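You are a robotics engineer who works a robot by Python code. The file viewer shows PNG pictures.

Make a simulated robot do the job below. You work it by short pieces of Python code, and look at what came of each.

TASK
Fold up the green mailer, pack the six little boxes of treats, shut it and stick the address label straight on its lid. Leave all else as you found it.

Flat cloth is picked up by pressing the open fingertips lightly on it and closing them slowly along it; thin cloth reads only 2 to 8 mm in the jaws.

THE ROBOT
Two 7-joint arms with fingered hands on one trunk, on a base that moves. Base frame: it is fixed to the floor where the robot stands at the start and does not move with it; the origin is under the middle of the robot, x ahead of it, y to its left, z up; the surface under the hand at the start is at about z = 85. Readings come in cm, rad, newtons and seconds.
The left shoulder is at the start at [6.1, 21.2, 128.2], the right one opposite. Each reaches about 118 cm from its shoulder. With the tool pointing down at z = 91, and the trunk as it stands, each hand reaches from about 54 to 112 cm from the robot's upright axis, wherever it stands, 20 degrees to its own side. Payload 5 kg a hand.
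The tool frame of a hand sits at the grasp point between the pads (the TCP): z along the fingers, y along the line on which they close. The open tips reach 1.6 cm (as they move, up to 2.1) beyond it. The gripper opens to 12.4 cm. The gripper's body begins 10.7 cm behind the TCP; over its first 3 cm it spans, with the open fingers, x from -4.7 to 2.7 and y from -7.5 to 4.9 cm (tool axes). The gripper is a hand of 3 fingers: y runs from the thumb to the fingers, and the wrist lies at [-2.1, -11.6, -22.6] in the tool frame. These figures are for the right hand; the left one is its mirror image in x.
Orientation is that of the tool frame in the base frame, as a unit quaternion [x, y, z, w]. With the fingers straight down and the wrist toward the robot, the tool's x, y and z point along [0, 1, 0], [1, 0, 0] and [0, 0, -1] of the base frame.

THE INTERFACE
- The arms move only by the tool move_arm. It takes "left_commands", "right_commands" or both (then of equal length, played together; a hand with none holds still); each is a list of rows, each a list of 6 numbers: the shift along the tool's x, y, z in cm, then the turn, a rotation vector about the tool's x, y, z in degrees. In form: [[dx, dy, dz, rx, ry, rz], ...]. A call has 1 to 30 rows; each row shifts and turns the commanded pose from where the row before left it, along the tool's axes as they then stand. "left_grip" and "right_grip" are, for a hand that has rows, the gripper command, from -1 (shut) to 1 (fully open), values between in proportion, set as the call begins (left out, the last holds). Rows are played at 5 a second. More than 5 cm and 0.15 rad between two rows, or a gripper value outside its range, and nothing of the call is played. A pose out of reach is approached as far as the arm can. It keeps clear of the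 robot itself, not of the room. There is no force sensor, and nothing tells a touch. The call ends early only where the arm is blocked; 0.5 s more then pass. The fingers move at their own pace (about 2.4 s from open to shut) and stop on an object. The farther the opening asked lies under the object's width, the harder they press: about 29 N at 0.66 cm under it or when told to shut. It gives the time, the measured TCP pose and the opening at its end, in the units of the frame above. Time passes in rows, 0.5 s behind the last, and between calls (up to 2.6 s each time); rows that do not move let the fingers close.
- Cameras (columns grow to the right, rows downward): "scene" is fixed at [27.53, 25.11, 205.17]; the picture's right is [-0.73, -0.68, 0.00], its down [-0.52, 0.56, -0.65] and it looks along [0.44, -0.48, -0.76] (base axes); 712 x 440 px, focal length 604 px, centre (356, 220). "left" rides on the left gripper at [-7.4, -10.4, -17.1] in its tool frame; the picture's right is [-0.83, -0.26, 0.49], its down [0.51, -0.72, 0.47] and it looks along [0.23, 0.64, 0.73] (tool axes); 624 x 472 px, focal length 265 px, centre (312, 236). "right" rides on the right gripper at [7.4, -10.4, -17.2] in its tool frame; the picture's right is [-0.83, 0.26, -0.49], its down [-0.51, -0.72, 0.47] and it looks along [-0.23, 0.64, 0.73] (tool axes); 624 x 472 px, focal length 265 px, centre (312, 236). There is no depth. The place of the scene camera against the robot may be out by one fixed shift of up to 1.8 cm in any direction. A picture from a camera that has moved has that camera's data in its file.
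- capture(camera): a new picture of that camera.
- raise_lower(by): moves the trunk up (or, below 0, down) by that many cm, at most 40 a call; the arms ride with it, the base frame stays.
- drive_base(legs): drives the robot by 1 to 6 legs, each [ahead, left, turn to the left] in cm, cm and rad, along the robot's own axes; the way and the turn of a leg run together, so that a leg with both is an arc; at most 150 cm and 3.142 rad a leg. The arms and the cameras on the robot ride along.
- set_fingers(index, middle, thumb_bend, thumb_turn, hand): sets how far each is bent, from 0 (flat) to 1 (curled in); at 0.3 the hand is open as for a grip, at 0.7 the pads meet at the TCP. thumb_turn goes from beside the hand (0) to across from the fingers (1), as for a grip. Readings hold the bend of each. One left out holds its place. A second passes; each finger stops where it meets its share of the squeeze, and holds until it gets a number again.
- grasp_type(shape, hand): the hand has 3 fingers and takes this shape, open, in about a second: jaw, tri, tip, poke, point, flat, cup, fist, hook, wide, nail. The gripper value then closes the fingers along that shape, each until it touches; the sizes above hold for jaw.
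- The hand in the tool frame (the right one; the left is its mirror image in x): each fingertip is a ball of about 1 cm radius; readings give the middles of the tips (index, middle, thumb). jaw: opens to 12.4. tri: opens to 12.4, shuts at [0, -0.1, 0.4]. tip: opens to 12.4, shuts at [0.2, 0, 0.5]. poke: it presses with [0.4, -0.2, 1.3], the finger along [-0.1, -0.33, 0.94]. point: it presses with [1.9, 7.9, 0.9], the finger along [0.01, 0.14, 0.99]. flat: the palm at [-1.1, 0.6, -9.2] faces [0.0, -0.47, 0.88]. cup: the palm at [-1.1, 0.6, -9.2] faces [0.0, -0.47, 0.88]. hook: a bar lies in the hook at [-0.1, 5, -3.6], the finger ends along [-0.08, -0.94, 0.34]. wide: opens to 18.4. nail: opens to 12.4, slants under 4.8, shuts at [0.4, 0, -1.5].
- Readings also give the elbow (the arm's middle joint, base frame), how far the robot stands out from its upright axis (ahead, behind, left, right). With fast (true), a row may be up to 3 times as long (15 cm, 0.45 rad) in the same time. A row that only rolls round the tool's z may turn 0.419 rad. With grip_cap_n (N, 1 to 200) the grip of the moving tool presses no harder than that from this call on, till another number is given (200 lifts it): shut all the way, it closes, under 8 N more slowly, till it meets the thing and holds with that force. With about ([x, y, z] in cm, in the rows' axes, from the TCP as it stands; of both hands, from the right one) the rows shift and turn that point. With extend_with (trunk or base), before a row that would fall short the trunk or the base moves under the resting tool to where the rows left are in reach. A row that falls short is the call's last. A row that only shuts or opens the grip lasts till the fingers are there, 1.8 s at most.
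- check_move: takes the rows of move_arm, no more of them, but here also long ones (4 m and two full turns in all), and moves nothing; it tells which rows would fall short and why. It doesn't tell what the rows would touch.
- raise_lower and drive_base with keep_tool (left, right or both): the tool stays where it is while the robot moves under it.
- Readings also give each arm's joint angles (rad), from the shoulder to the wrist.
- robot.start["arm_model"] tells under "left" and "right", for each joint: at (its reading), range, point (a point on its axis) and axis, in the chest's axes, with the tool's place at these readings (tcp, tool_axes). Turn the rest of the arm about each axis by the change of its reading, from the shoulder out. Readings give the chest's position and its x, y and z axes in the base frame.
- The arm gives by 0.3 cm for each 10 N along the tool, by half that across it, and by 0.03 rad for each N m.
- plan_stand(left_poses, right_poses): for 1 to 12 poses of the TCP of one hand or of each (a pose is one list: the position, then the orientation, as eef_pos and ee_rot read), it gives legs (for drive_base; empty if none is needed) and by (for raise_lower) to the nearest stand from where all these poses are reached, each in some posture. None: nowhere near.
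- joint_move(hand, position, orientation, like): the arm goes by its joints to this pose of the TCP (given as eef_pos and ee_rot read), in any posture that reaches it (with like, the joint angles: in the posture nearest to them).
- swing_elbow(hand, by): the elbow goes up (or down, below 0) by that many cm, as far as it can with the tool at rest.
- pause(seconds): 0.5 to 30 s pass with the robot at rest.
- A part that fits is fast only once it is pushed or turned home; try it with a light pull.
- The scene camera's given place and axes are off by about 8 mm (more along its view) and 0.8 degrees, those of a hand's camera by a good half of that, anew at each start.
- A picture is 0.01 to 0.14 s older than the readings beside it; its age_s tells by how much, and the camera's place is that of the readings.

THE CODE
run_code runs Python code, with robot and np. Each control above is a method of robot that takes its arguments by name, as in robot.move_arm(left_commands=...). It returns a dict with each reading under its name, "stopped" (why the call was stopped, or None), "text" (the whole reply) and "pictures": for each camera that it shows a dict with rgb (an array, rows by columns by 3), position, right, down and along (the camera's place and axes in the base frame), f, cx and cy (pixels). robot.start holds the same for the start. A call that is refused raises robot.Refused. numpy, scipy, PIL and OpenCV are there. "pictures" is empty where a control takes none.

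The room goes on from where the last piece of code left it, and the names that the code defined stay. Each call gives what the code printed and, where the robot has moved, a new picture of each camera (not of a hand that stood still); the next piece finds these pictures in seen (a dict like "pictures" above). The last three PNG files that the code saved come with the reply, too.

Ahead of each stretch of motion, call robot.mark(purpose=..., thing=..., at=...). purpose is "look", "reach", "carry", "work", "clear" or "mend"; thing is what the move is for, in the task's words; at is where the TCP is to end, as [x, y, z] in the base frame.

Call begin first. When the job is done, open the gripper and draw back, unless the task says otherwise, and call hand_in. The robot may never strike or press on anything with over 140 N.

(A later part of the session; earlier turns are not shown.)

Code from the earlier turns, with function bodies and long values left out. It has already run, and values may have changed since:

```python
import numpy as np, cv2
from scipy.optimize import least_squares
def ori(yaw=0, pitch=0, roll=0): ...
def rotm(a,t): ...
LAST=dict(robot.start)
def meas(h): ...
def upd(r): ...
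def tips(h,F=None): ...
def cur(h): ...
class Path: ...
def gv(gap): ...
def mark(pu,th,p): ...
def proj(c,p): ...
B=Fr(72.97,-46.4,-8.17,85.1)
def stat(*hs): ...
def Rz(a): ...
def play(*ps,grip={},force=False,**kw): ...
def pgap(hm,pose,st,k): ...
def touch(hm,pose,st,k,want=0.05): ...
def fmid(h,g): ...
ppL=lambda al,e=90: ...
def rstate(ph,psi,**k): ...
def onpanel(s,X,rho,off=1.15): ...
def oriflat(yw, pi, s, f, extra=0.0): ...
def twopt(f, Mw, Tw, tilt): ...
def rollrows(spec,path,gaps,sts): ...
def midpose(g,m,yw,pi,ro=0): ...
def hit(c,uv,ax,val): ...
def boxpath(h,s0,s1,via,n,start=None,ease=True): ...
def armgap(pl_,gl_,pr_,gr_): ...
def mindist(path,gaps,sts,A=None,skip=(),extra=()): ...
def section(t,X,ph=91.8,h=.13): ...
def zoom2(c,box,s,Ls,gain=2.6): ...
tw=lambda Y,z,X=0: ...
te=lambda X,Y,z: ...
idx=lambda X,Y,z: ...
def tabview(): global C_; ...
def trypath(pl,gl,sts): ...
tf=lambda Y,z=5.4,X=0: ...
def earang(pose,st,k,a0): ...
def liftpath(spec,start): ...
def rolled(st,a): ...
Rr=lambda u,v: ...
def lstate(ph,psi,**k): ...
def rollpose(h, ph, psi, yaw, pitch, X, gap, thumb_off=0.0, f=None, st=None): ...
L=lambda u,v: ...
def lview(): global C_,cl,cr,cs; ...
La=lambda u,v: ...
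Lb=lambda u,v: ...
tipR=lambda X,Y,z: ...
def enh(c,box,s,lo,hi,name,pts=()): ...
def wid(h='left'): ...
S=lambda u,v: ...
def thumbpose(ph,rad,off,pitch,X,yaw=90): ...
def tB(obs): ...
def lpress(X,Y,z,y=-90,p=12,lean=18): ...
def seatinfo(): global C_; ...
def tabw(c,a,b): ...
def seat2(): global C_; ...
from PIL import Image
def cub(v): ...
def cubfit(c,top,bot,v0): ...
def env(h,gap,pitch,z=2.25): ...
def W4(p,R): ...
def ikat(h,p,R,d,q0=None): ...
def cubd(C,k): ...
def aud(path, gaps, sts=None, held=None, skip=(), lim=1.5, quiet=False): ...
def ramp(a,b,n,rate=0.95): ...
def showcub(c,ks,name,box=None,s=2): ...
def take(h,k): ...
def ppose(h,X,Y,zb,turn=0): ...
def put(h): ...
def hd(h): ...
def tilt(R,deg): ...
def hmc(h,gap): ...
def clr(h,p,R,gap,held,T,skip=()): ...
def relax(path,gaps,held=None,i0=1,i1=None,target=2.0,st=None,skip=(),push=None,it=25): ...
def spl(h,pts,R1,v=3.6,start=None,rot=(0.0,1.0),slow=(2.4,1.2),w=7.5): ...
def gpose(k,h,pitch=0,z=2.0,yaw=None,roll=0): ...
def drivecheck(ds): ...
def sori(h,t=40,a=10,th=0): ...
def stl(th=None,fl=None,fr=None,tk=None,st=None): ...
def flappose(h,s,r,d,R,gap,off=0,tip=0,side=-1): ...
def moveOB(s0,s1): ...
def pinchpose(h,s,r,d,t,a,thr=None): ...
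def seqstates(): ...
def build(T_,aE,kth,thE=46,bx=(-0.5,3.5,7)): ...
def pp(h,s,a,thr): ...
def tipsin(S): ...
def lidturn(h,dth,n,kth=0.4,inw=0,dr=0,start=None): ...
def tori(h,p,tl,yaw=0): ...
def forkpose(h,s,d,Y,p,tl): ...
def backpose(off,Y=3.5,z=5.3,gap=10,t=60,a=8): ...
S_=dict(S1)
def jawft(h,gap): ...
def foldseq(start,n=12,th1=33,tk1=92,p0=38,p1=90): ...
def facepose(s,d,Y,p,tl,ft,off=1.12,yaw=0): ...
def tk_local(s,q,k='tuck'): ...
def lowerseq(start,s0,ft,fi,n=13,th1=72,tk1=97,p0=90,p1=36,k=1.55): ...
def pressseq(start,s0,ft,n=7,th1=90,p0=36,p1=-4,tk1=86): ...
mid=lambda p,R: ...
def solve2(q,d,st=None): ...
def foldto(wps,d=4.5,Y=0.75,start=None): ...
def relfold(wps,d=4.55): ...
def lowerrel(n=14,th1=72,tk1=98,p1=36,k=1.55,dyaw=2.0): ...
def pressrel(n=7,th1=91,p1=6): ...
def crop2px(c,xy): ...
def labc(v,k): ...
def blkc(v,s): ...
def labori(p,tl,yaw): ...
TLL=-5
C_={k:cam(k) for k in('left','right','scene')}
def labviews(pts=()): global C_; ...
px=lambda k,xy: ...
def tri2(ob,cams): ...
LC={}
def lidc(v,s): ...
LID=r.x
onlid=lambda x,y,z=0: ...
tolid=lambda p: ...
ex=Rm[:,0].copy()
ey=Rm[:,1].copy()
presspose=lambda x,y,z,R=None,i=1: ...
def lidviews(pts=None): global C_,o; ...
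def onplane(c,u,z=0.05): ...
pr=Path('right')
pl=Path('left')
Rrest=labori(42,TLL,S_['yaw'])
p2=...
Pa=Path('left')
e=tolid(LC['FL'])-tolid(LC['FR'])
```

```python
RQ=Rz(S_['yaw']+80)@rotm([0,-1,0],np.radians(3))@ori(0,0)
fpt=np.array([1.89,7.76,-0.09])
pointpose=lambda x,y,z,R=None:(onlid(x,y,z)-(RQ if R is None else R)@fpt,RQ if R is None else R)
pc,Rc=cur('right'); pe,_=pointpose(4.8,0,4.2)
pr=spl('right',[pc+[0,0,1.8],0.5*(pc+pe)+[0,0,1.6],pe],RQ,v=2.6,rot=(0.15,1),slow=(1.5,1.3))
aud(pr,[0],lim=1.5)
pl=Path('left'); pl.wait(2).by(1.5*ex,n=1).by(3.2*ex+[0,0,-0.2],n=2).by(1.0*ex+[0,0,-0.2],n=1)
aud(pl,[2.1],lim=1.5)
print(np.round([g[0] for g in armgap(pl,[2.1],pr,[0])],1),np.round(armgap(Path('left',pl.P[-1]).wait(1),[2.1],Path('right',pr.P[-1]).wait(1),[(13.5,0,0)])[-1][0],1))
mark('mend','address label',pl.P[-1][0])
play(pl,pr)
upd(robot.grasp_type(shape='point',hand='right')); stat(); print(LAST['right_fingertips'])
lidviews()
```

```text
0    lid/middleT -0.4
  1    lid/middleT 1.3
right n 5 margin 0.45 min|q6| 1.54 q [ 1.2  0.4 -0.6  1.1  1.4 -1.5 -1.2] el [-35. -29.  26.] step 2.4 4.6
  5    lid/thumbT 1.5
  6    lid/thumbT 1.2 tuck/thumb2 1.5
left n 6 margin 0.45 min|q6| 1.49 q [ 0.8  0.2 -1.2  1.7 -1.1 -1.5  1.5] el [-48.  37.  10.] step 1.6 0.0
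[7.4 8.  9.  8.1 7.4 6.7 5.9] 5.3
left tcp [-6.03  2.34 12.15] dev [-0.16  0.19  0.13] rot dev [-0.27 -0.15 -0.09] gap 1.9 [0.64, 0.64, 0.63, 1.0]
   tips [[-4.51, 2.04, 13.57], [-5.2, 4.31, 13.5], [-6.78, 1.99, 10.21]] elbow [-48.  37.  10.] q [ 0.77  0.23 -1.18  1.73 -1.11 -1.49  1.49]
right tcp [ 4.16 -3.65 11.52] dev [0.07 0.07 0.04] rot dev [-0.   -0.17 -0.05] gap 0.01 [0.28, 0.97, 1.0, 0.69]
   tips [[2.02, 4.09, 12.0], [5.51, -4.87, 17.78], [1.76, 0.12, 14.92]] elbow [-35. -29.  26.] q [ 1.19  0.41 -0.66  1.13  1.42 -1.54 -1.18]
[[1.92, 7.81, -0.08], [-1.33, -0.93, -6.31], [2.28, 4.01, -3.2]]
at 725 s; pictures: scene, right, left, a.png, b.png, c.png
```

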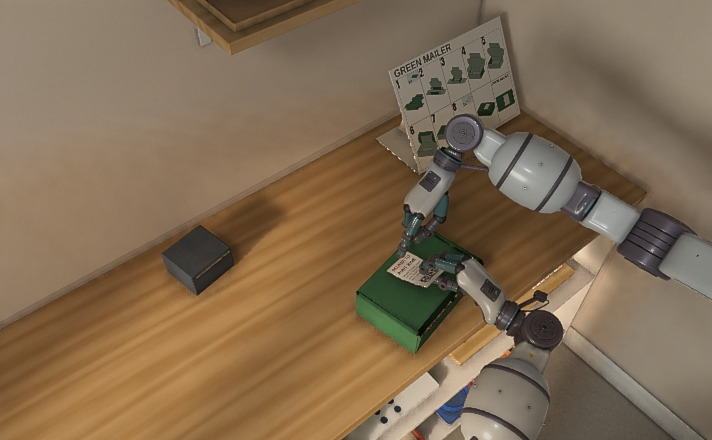

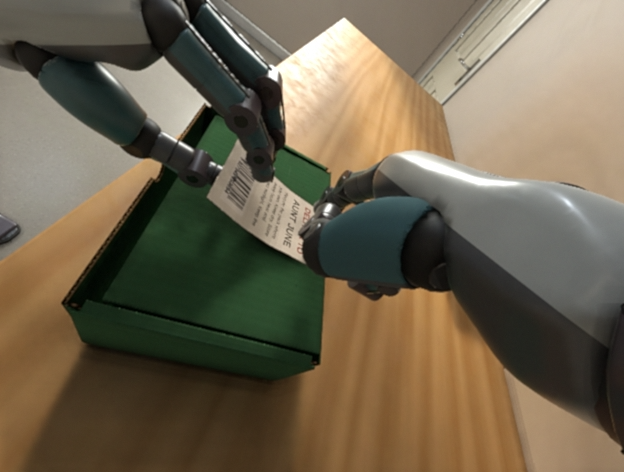

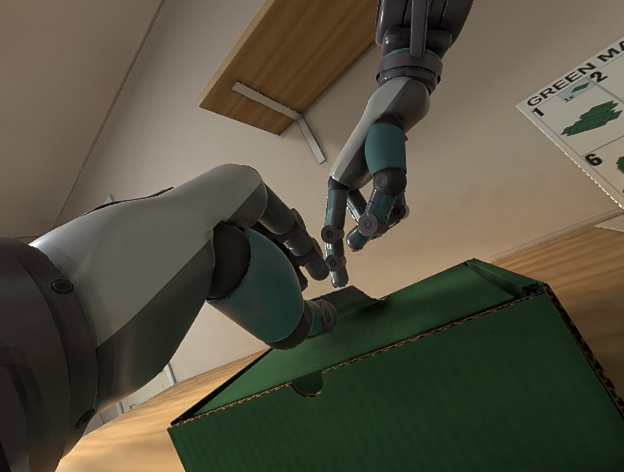

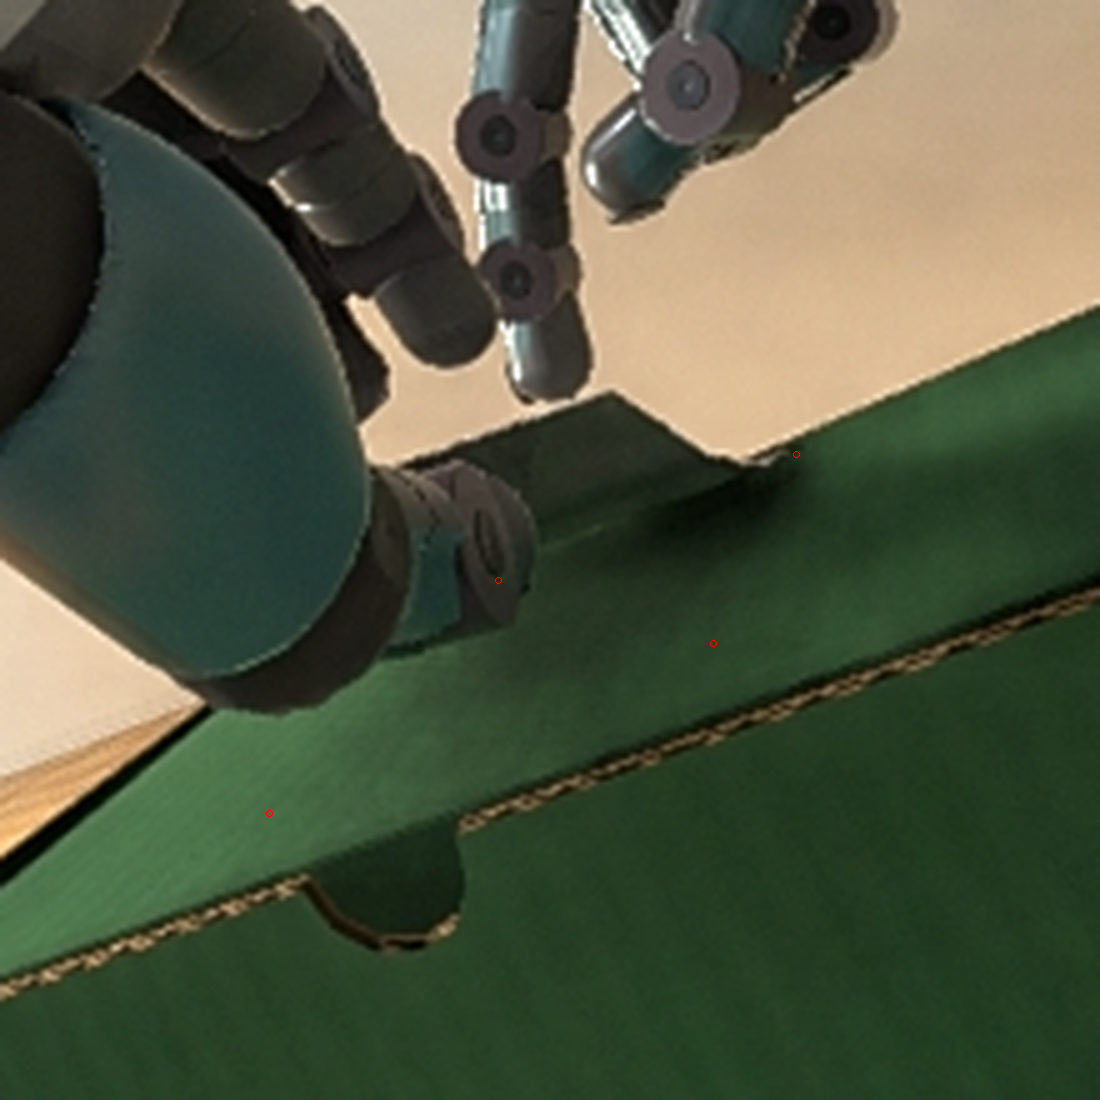

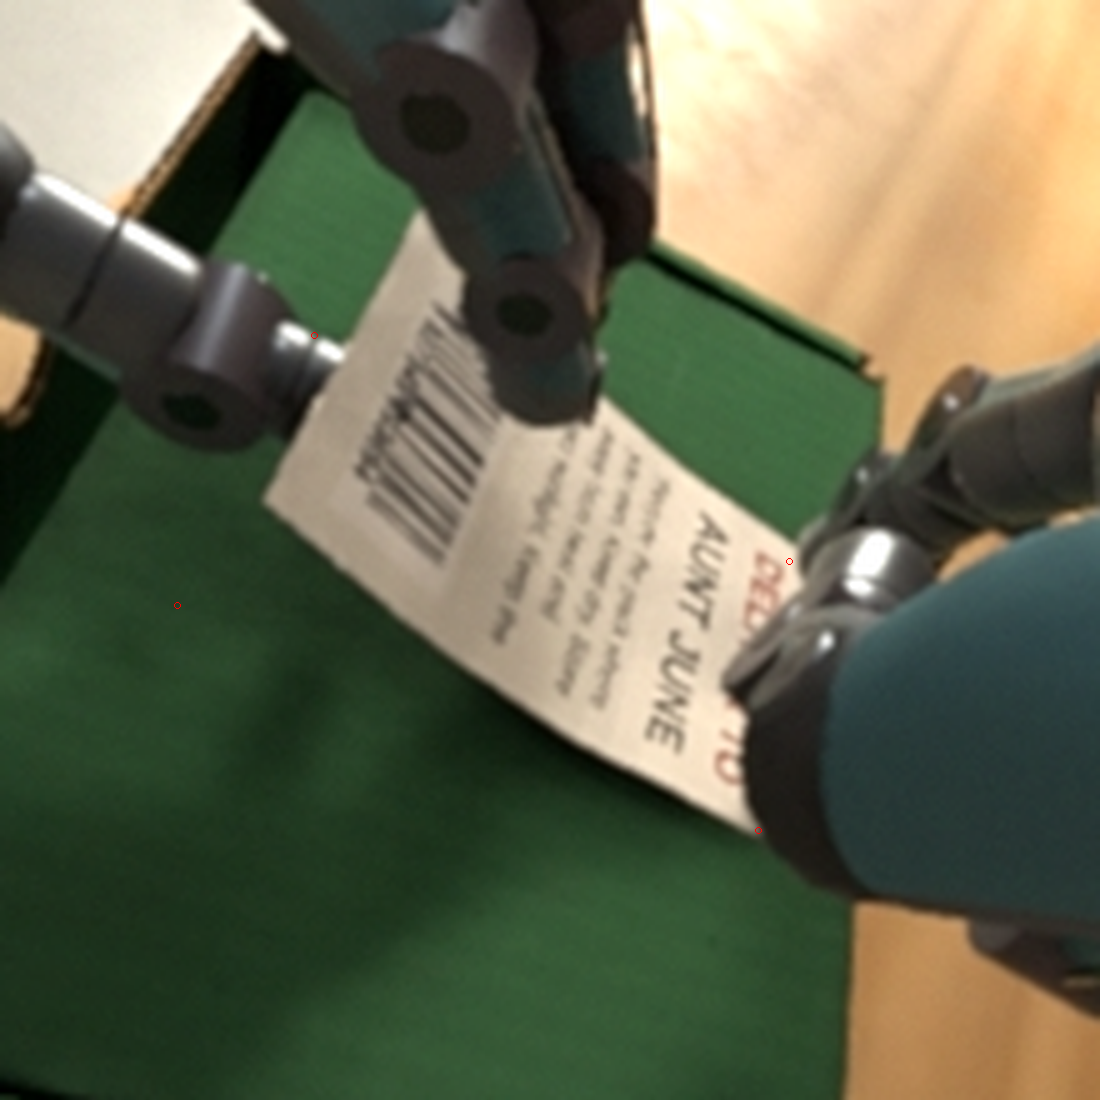

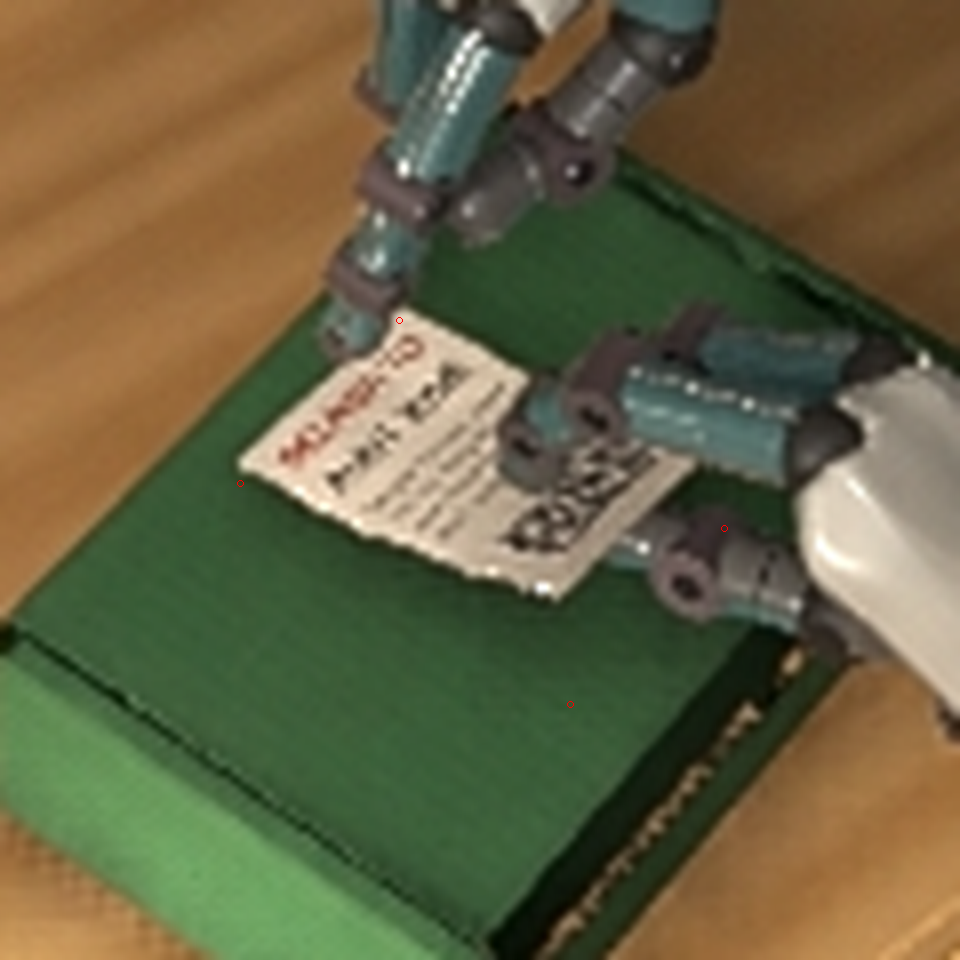

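```python
cN=dict(C_)
for n,ob in {'FR':[('left',(800,443)),('right',(762,838)),('scene',(397,308))],'NR':[('left',(611,391)),('right',(263,500)),('scene',(698,463))],'NL':[('right',(420,211)),('scene',(555,602))]}.items():
    p,f=tri2([(k,px(k,xy)) for k,xy in ob],C_); LC[n]=p; print(n,tolid(p).round(2),f.round(1))
for z in(0.05,0.4,0.8): print('FL scene z',z,onplane(C_['scene'],px('scene',(237,463)),z).round(2))
print('left tips',tolid(tips('left')).round(2),'right',tolid(tips('right')).round(2))
W=Image.new('RGB',(1500,1000)); LP=[]
for j,k in enumerate(('right','scene','left')):
  for i,s in enumerate([(-1,1),(1,1),(-1,-1),(1,-1)]):
    u=proj(C_[k],B.w(lidc(LID,s))); x0,y0=int(u[0])-15,int(u[1])-15; LP.append((k,s,x0,y0))
    W.paste(enh(C_[k],(x0,y0,x0+30,y0+30),11,0,130,'t.png',[u]),(340*i,335*j))
W.save('b.png'); print(LP)
enh(C_['left'],(285,255,400,350),9,0,170,'a.png')
```

```text
FR [ 5.79 -4.    0.15] [ 0.4  0.1  0.5 -0.3  0.6  0.5]
NR [-4.99 -3.83  3.48] [-0.5  1.   0.6  0.1  2.8 -2.5]
NL [-4.72  3.8   4.03] [0.1 0.  0.2 0.1]
FL scene z 0.05 [6.22 3.33]
FL scene z 0.4 [6.08 3.54]
FL scene z 0.8 [5.93 3.78]
left tips [[-1.92 -0.57  5.87]
 [-2.14  1.78  5.81]
 [-4.2  -0.17  2.55]] right [[ 4.87  0.11  4.23]
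 [ 6.54 -9.37  9.98]
 [ 3.85 -3.72  7.16]]
[('right', (-1, 1), 203, 99), ('right', (1, 1), 315, 160), ('right', (-1, -1), 90, 281), ('right', (1, -1), 304, 336), ('scene', (-1, 1), 400, 316), ('scene', (1, 1), 341, 275), ('scene', (-1, -1), 460, 247), ('scene', (1, -1), 403, 212), ('left', (-1, 1), 175, 398), ('left', (1, 1), 269, 324), ('left', (-1, -1), 496, 281), ('left', (1, -1), 446, 248)]
at 725 s; pictures: t.png, b.png, a.png
```

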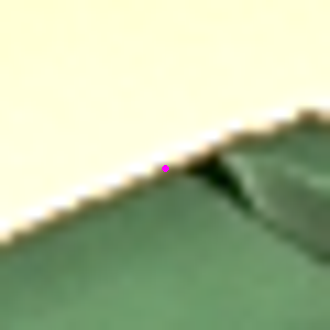

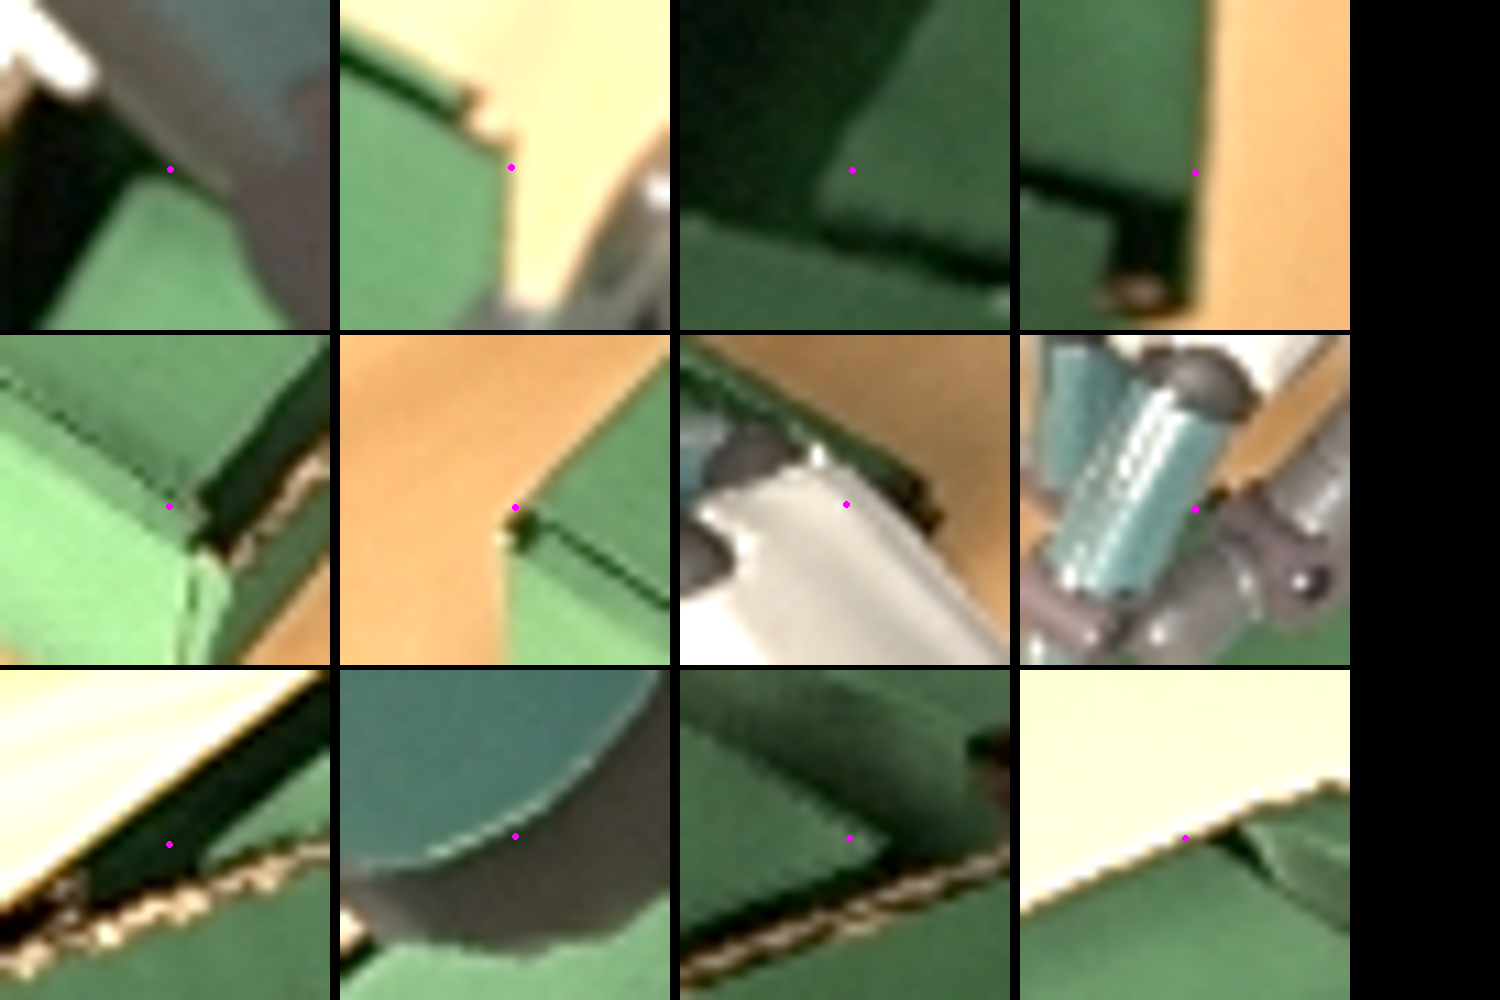

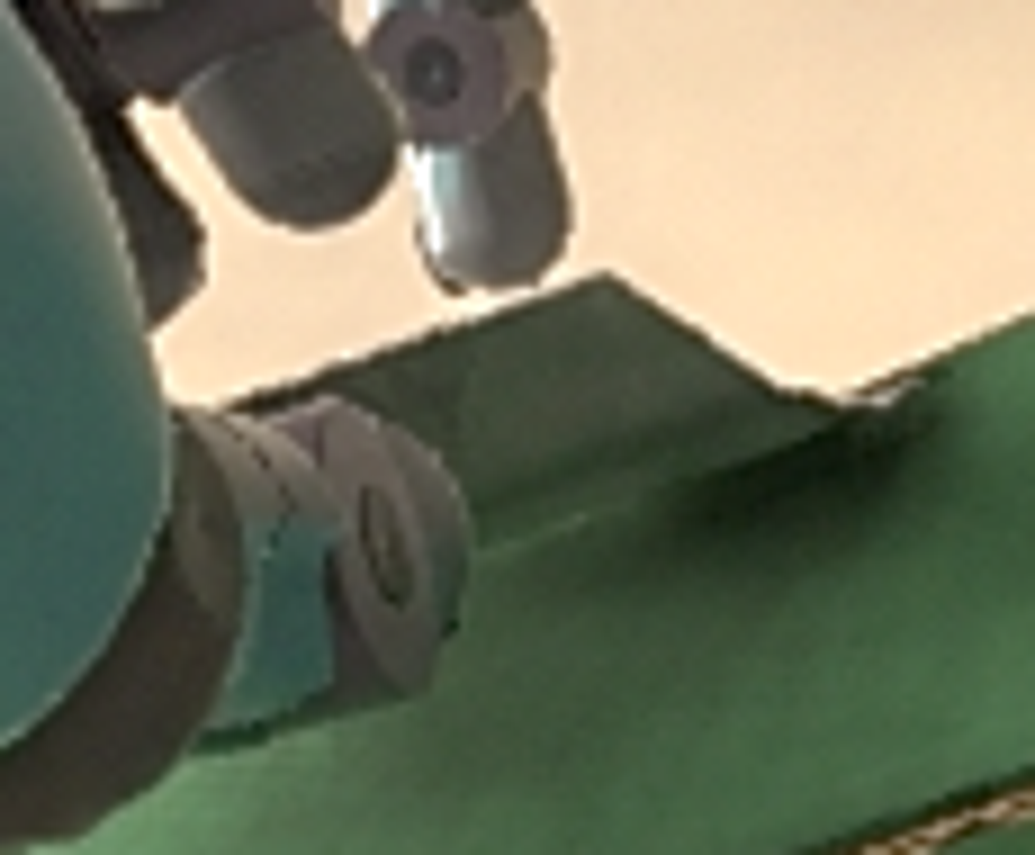

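```python
pk=[('right',(-1,1),(142,172),(203,99)),('right',(1,1),(168,160),(315,160)),('right',(-1,-1),(132,212),(90,281)),('right',(1,-1),(172,207),(304,336)),
('left',(-1,1),(200,192),(175,398)),('left',(-1,-1),(210,175),(496,281)),('left',(1,-1),(185,168),(446,248)),('scene',(-1,1),(192,185),(400,316)),('scene',(1,1),(193,180),(341,275))]
f=lambda v:np.r_[np.concatenate([proj(cN[k],B.w(lidc(v,s)))-(np.array(a)/11+b) for k,s,a,b in pk]),(v[5]-16.05)*3,(v[6]-23.6)*3]
r=least_squares(f,LID); print(r.x.round(2),r.fun.round(1),tolid(r.x[:3]).round(2)); dL=r.x[:3]-LID[:3]; LID=r.x
RLID=Rz(LID[3])@rotm([0,-1,0],np.radians(LID[4])); S_['x']+=dL[0]; S_['y']+=dL[1]; S_['yaw']=LID[3]; Rm=Rz(S_['yaw']); ex=Rm[:,0].copy(); ey=Rm[:,1].copy()
for n in('FR','NR','NL'): print(n,tolid(LC[n]).round(2))
print('FL',onplane(cN['scene'],px('scene',(237,463)),0.72).round(2))
```

```text
[-2.72  2.79  7.67 11.85  0.9  16.04 23.56] [ 0.6  0.8 -0.5  1.4  0.8 -1.  -0.3 -1.5 -1.6 -0.3  1.8 -0.3 -0.3 -0.3
 -0.8 -1.5 -0.6 -1.  -0.  -0.1] [-0.09 -0.2  -0.05]
FR [ 5.87 -3.81  0.17]
NR [-4.9  -3.61  3.54]
NL [-4.61  4.02  4.1 ]
FL [6.07 3.9 ]
at 725 s; pictures: none, as the robot has not moved
```

```python
pc,Rc=cur('left'); pm,Rmm=meas('left'); pm=B.l(pm)
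Q=Rz(1.8)@rotm(ex,np.radians(-4.3)); FE=onlid(5.97,0.05,0.45)
pn=onlid(5.62,0,0.1)+Q@(pm-FE)+[0,0,-0.15]
pl=Path('left'); pl.to(pn-(pm-pc)*0.7,Q@Rc,n=2); aud(pl,[1.9],lim=1.2)
fpt=np.array([1.92,7.81,-0.08])
pr=Path('right'); pr.to(*pointpose(4.95,0,2.3),n=2)
play(pl,pr); stat(); print(tolid(tips('left')).round(2))
lidviews()
```

```text
1    lid/thumbT 1.1
  2    lid/thumbT 0.9 tuck/thumb2 1.0
left n 2 margin 0.49 min|q6| 1.49 q [ 0.8  0.2 -1.2  1.7 -1.1 -1.5  1.5] el [-49.  36.   9.] step 0.3 2.3
left tcp [-6.27  2.32 11.57] dev [-0.02  0.24  0.04] rot dev [-0.34 -0.11 -0.19] gap 1.89 [0.64, 0.64, 0.64, 1.0]
   tips [[-4.76, 2.18, 13.03], [-5.52, 4.42, 12.78], [-6.93, 1.92, 9.7]] elbow [-49.  36.   9.] q [ 0.75  0.21 -1.17  1.72 -1.13 -1.52  1.55]
right tcp [ 4.35 -4.02  9.5 ] dev [ 0.11 -0.09 -0.06] rot dev [-0.   -0.17 -0.05] gap 0.01 [0.28, 1.0, 0.99, 0.87]
   tips [[2.2, 3.71, 9.98], [5.82, -5.14, 16.44], [1.98, -0.61, 12.89]] elbow [-35. -29.  25.] q [ 1.18  0.4  -0.66  1.1   1.42 -1.52 -1.21]
[[-2.04 -0.18  5.39]
 [-2.32  2.16  5.15]
 [-4.26  0.01  2.1 ]]
at 726 s; pictures: scene, right, left, a.png, b.png, c.png
```

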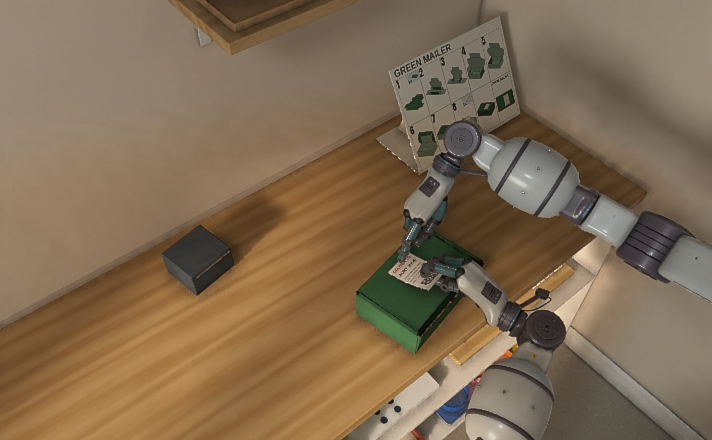

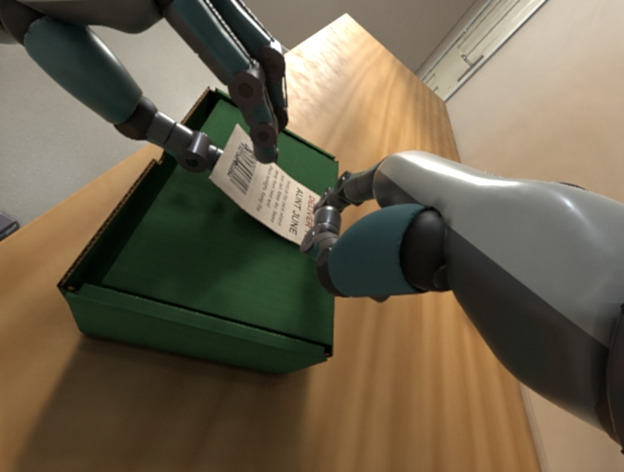

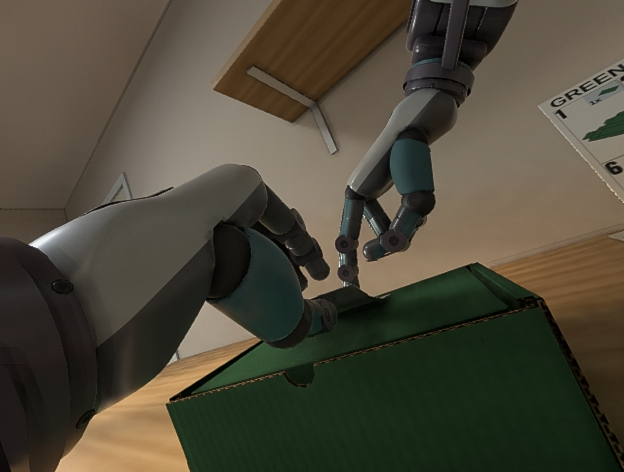

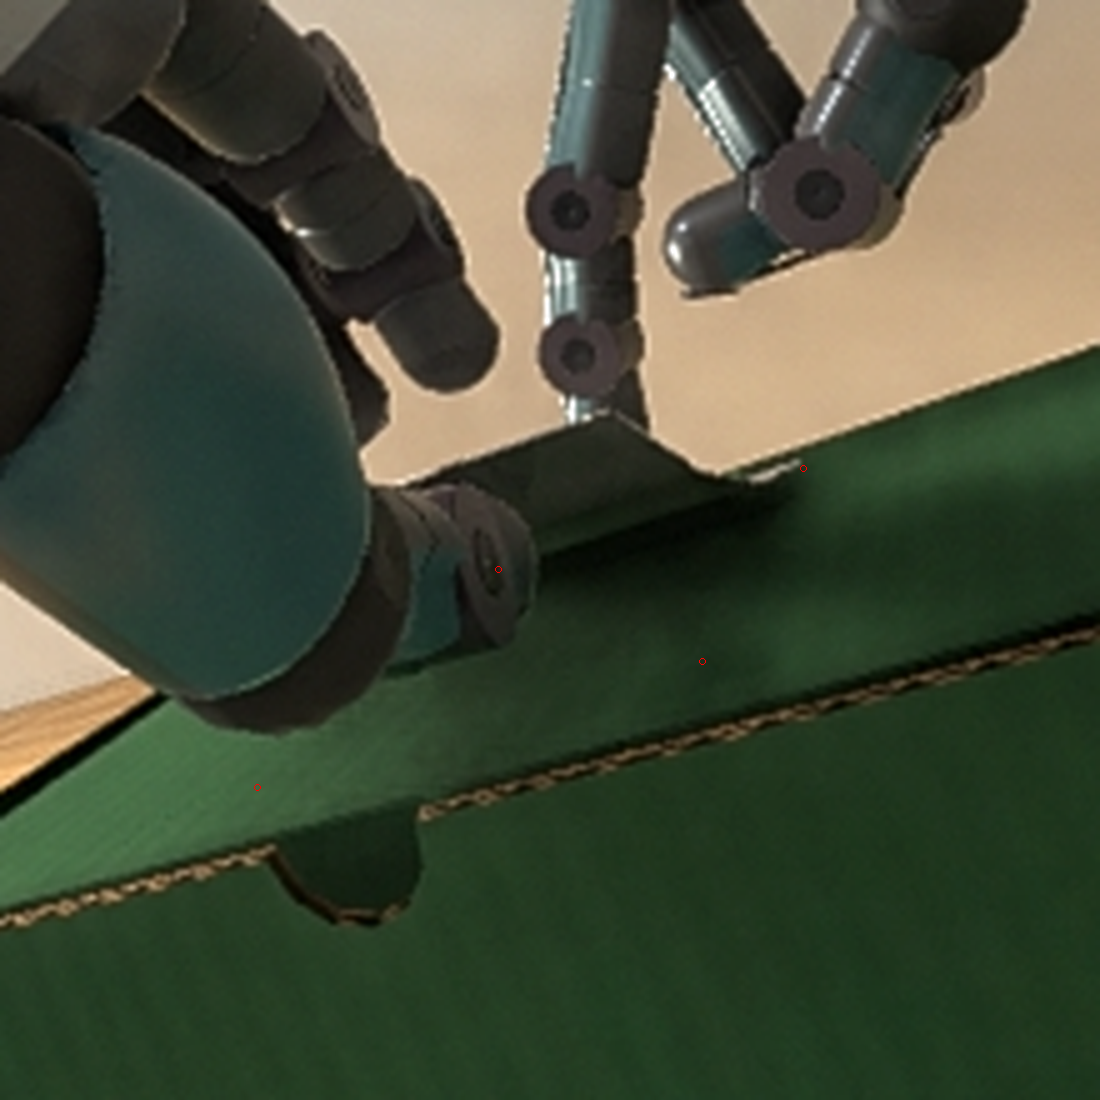

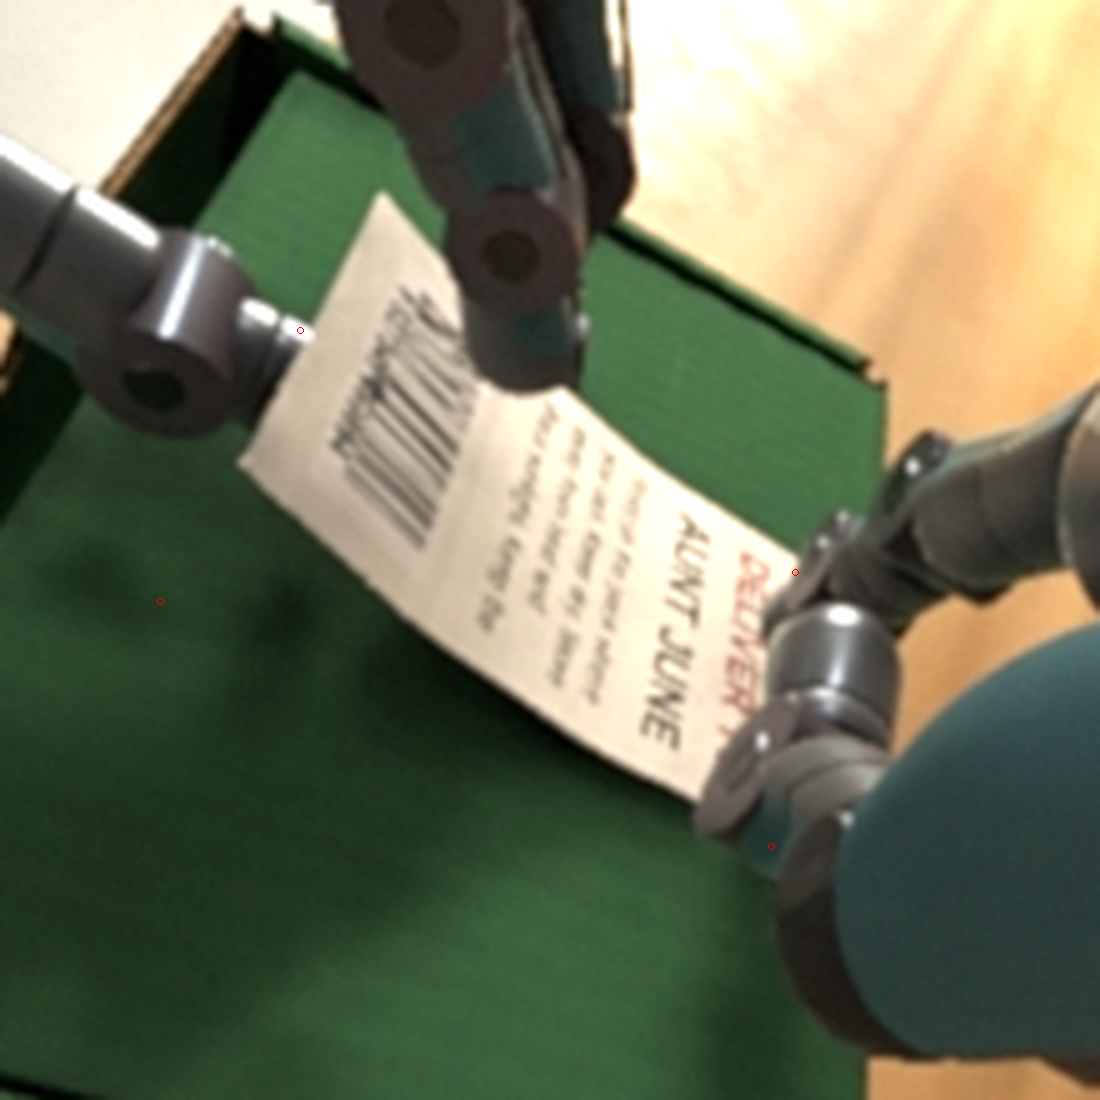

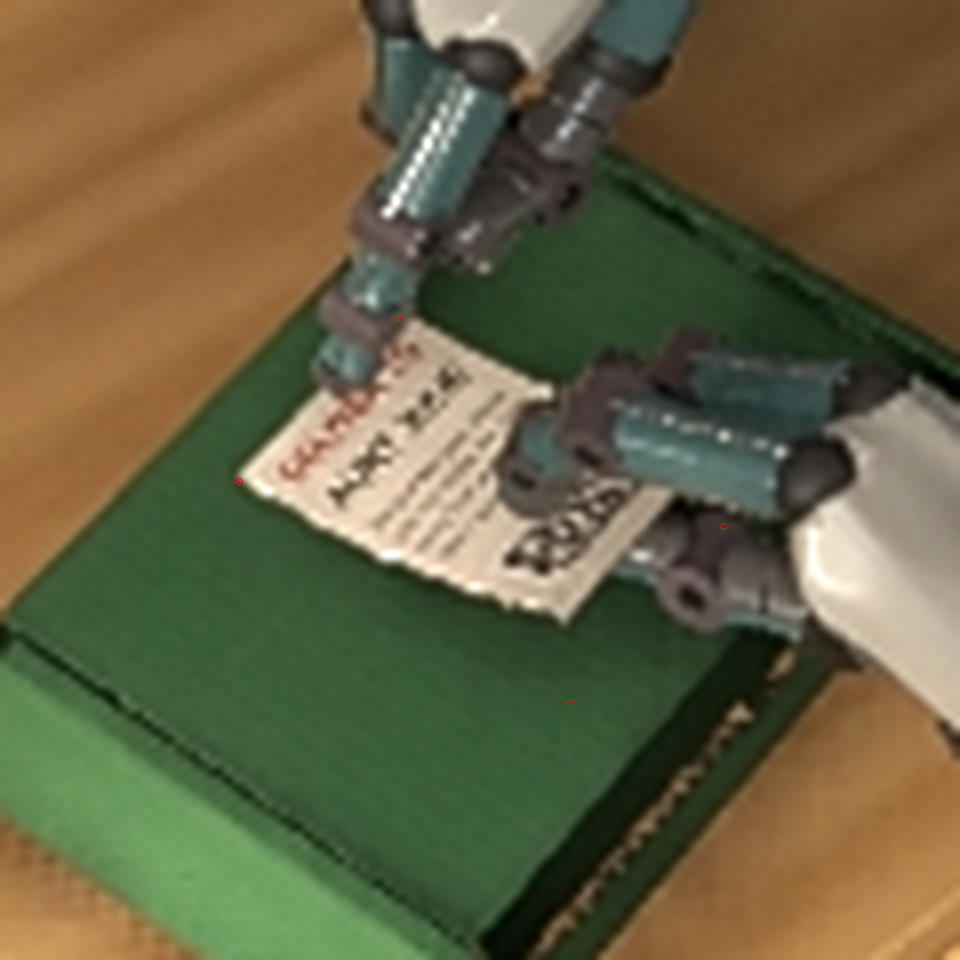

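```python
print('FL',onplane(C_['scene'],px('scene',(235,475))).round(2))
for n,ob in {'NR':[('left',(609,411)),('right',(238,463))],'NL':[('right',(382,190)),('scene',(568,624))]}.items():
    p,f=tri2([(k,px(k,xy)) for k,xy in ob],C_); LC[n]=p; print(n,tolid(p).round(2),f.round(1))
pr=Path('right'); pr.to(*pointpose(4.9,0.05,1.35),n=1).to(*pointpose(4.9,0.05,0.6),n=2).wait(2)
mark('work','address label',pr.P[-1][0])
play(pr,grip_cap_n=30); stat(); print(tolid(tips('right')).round(2),LAST['right_fingertips'])
lidviews()
```

```text
FL [5.94 3.72]
NR [-5.3  -3.79  3.56] [-0.5 -0.2 -0.1  0.5]
NL [-5.23  3.95  3.63] [-0.1 -0.  -0.1 -0.1]
left tcp [-6.41  2.25 11.65] dev [-0.15  0.17  0.12] rot dev [-0.29 -0.15 -0.25] gap 1.59 [0.64, 0.64, 0.65, 1.0]
   tips [[-4.9, 2.11, 13.11], [-5.65, 4.34, 12.86], [-6.88, 1.8, 9.71]] elbow [-49.  36.   9.] q [ 0.75  0.21 -1.17  1.72 -1.13 -1.52  1.55]
right tcp [ 4.2  -3.83  8.11] dev [-0.    0.06  0.25] rot dev [ 0.8  -0.11  0.18] gap 0.01 [0.28, 1.0, 0.99, 0.87]
   tips [[2.02, 3.89, 8.7], [5.68, -5.04, 15.04], [1.82, -0.48, 11.55]] elbow [-35. -29.  25.] q [ 1.16  0.39 -0.65  1.08  1.42 -1.51 -1.24]
[[ 4.89  0.1   0.96]
 [ 6.73 -9.39  7.26]
 [ 3.84 -4.13  3.82]] [[1.92, 7.81, -0.08], [-1.46, -0.79, -6.99], [2.26, 3.65, -3.21]]
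at 727 s; pictures: scene, right, a.png, b.png, c.png
```

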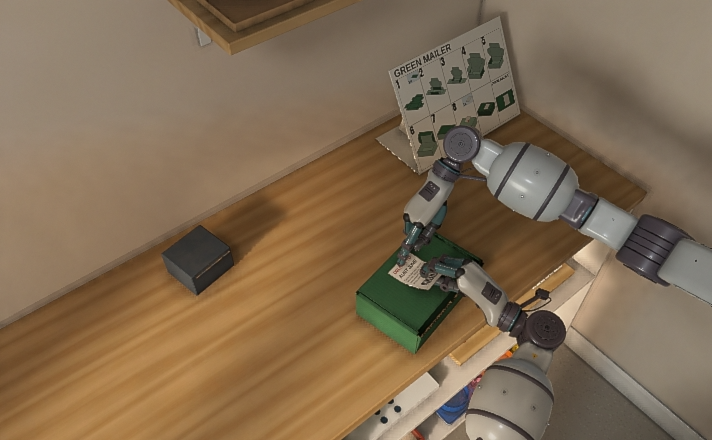

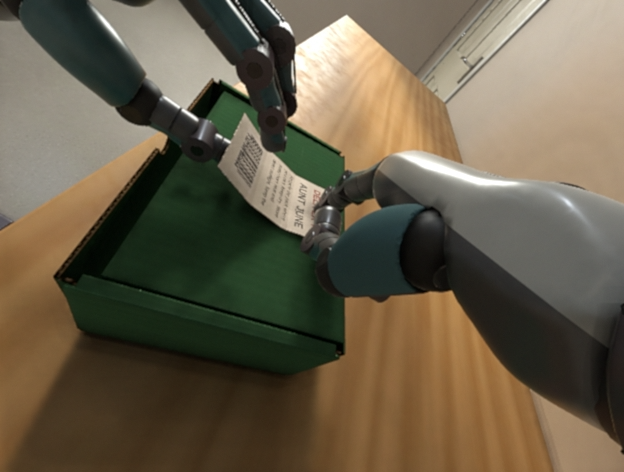

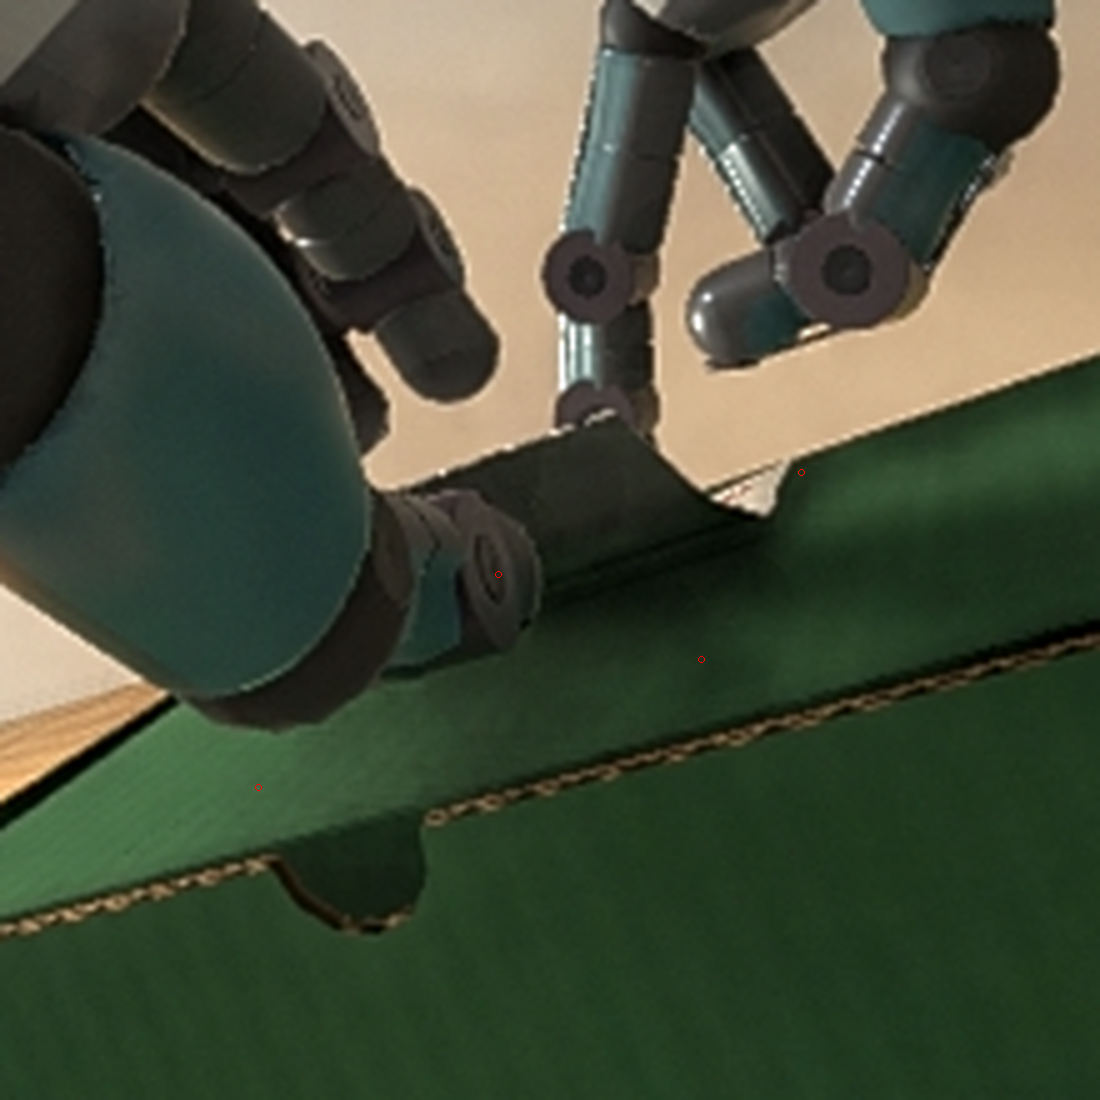

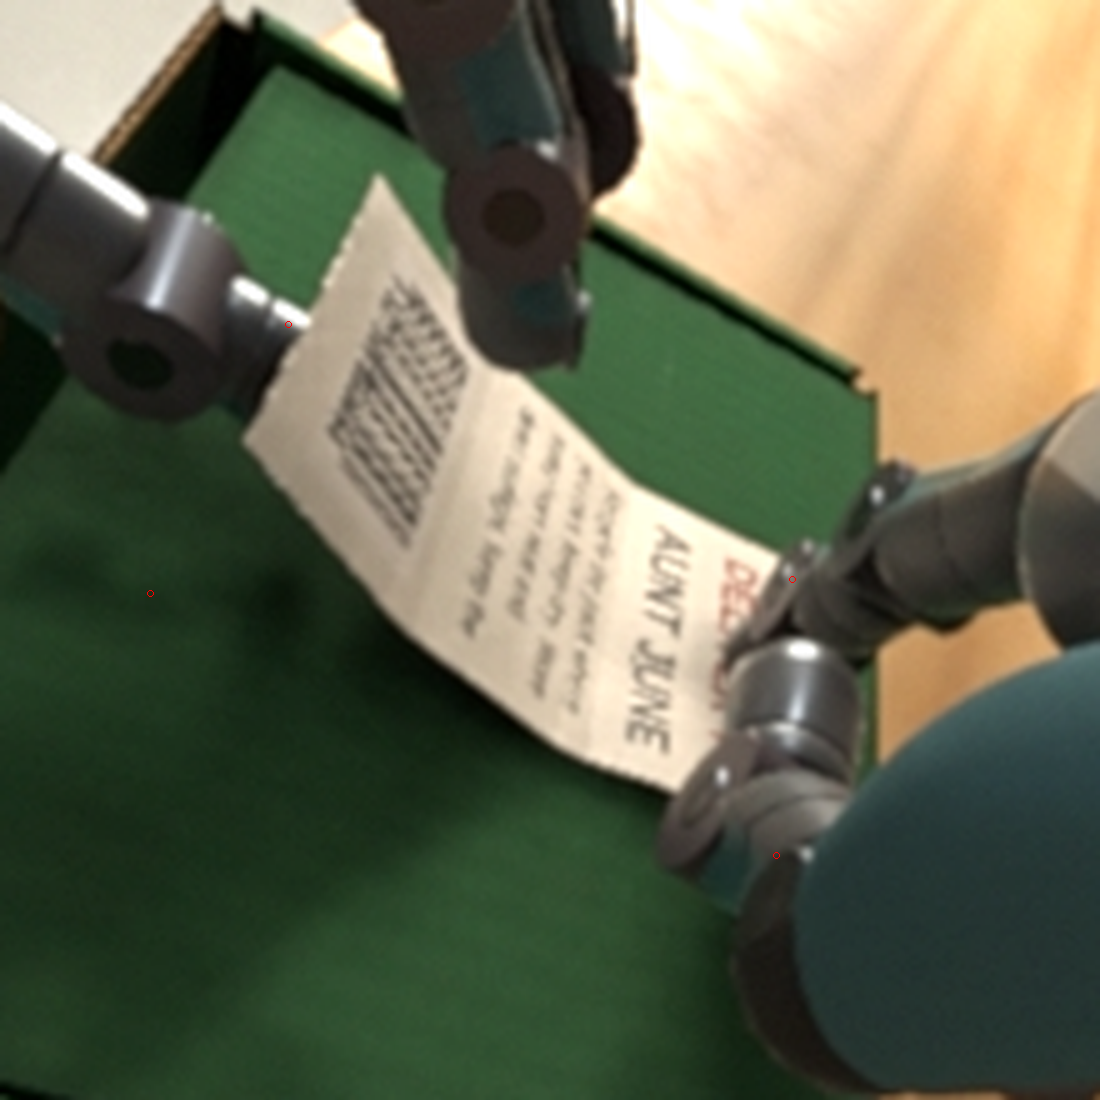

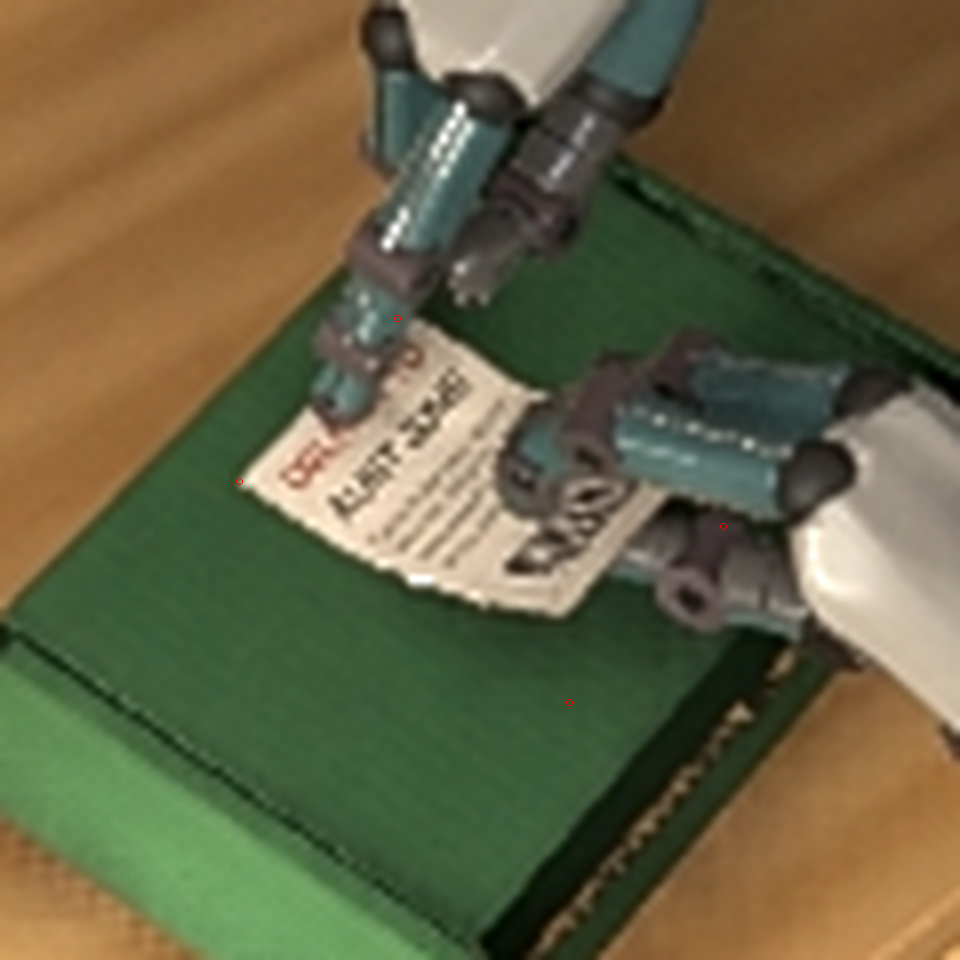

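```python
pr=Path('right'); pr.to(*pointpose(4.7,0.05,1.9),n=1).to(*pointpose(3.5,0.05,2.7),n=1).to(*pointpose(2.1,0.05,2.7),n=1)
print(np.round([g[0] for g in armgap(Path('left').wait(1),[1.8],pr,[(13.5,0,0)])],1))
play(pr); stat(); print(LAST['left_fingertips'])
lidviews()
```

```text
[5.6 5.4 4.3 2.9]
left tcp [-6.26  2.29 11.58] dev [-0.    0.21  0.05] rot dev [-0.26 -0.1  -0.33] gap 1.87 [0.64, 0.64, 0.64, 1.0]
   tips [[-4.75, 2.15, 13.04], [-5.5, 4.38, 12.79], [-6.87, 1.85, 9.55]] elbow [-49.  37.   9.] q [ 0.75  0.21 -1.17  1.72 -1.13 -1.52  1.55]
right tcp [ 1.38 -4.65  9.86] dev [-0.04 -0.18 -0.05] rot dev [ 0.02 -0.4  -0.06] gap 0.01 [0.28, 1.0, 0.99, 0.87]
   tips [[-0.76, 3.09, 10.34], [2.83, -5.77, 16.81], [-1.0, -1.24, 13.24]] elbow [-37. -31.  24.] q [ 1.12  0.45 -0.64  1.23  1.42 -1.53 -1.15]
[[-0.79, 1.88, 0.51], [1.58, 1.92, 0.48], [0.02, -2.13, 0.41]]
at 728 s; pictures: scene, right, a.png, b.png, c.png
```

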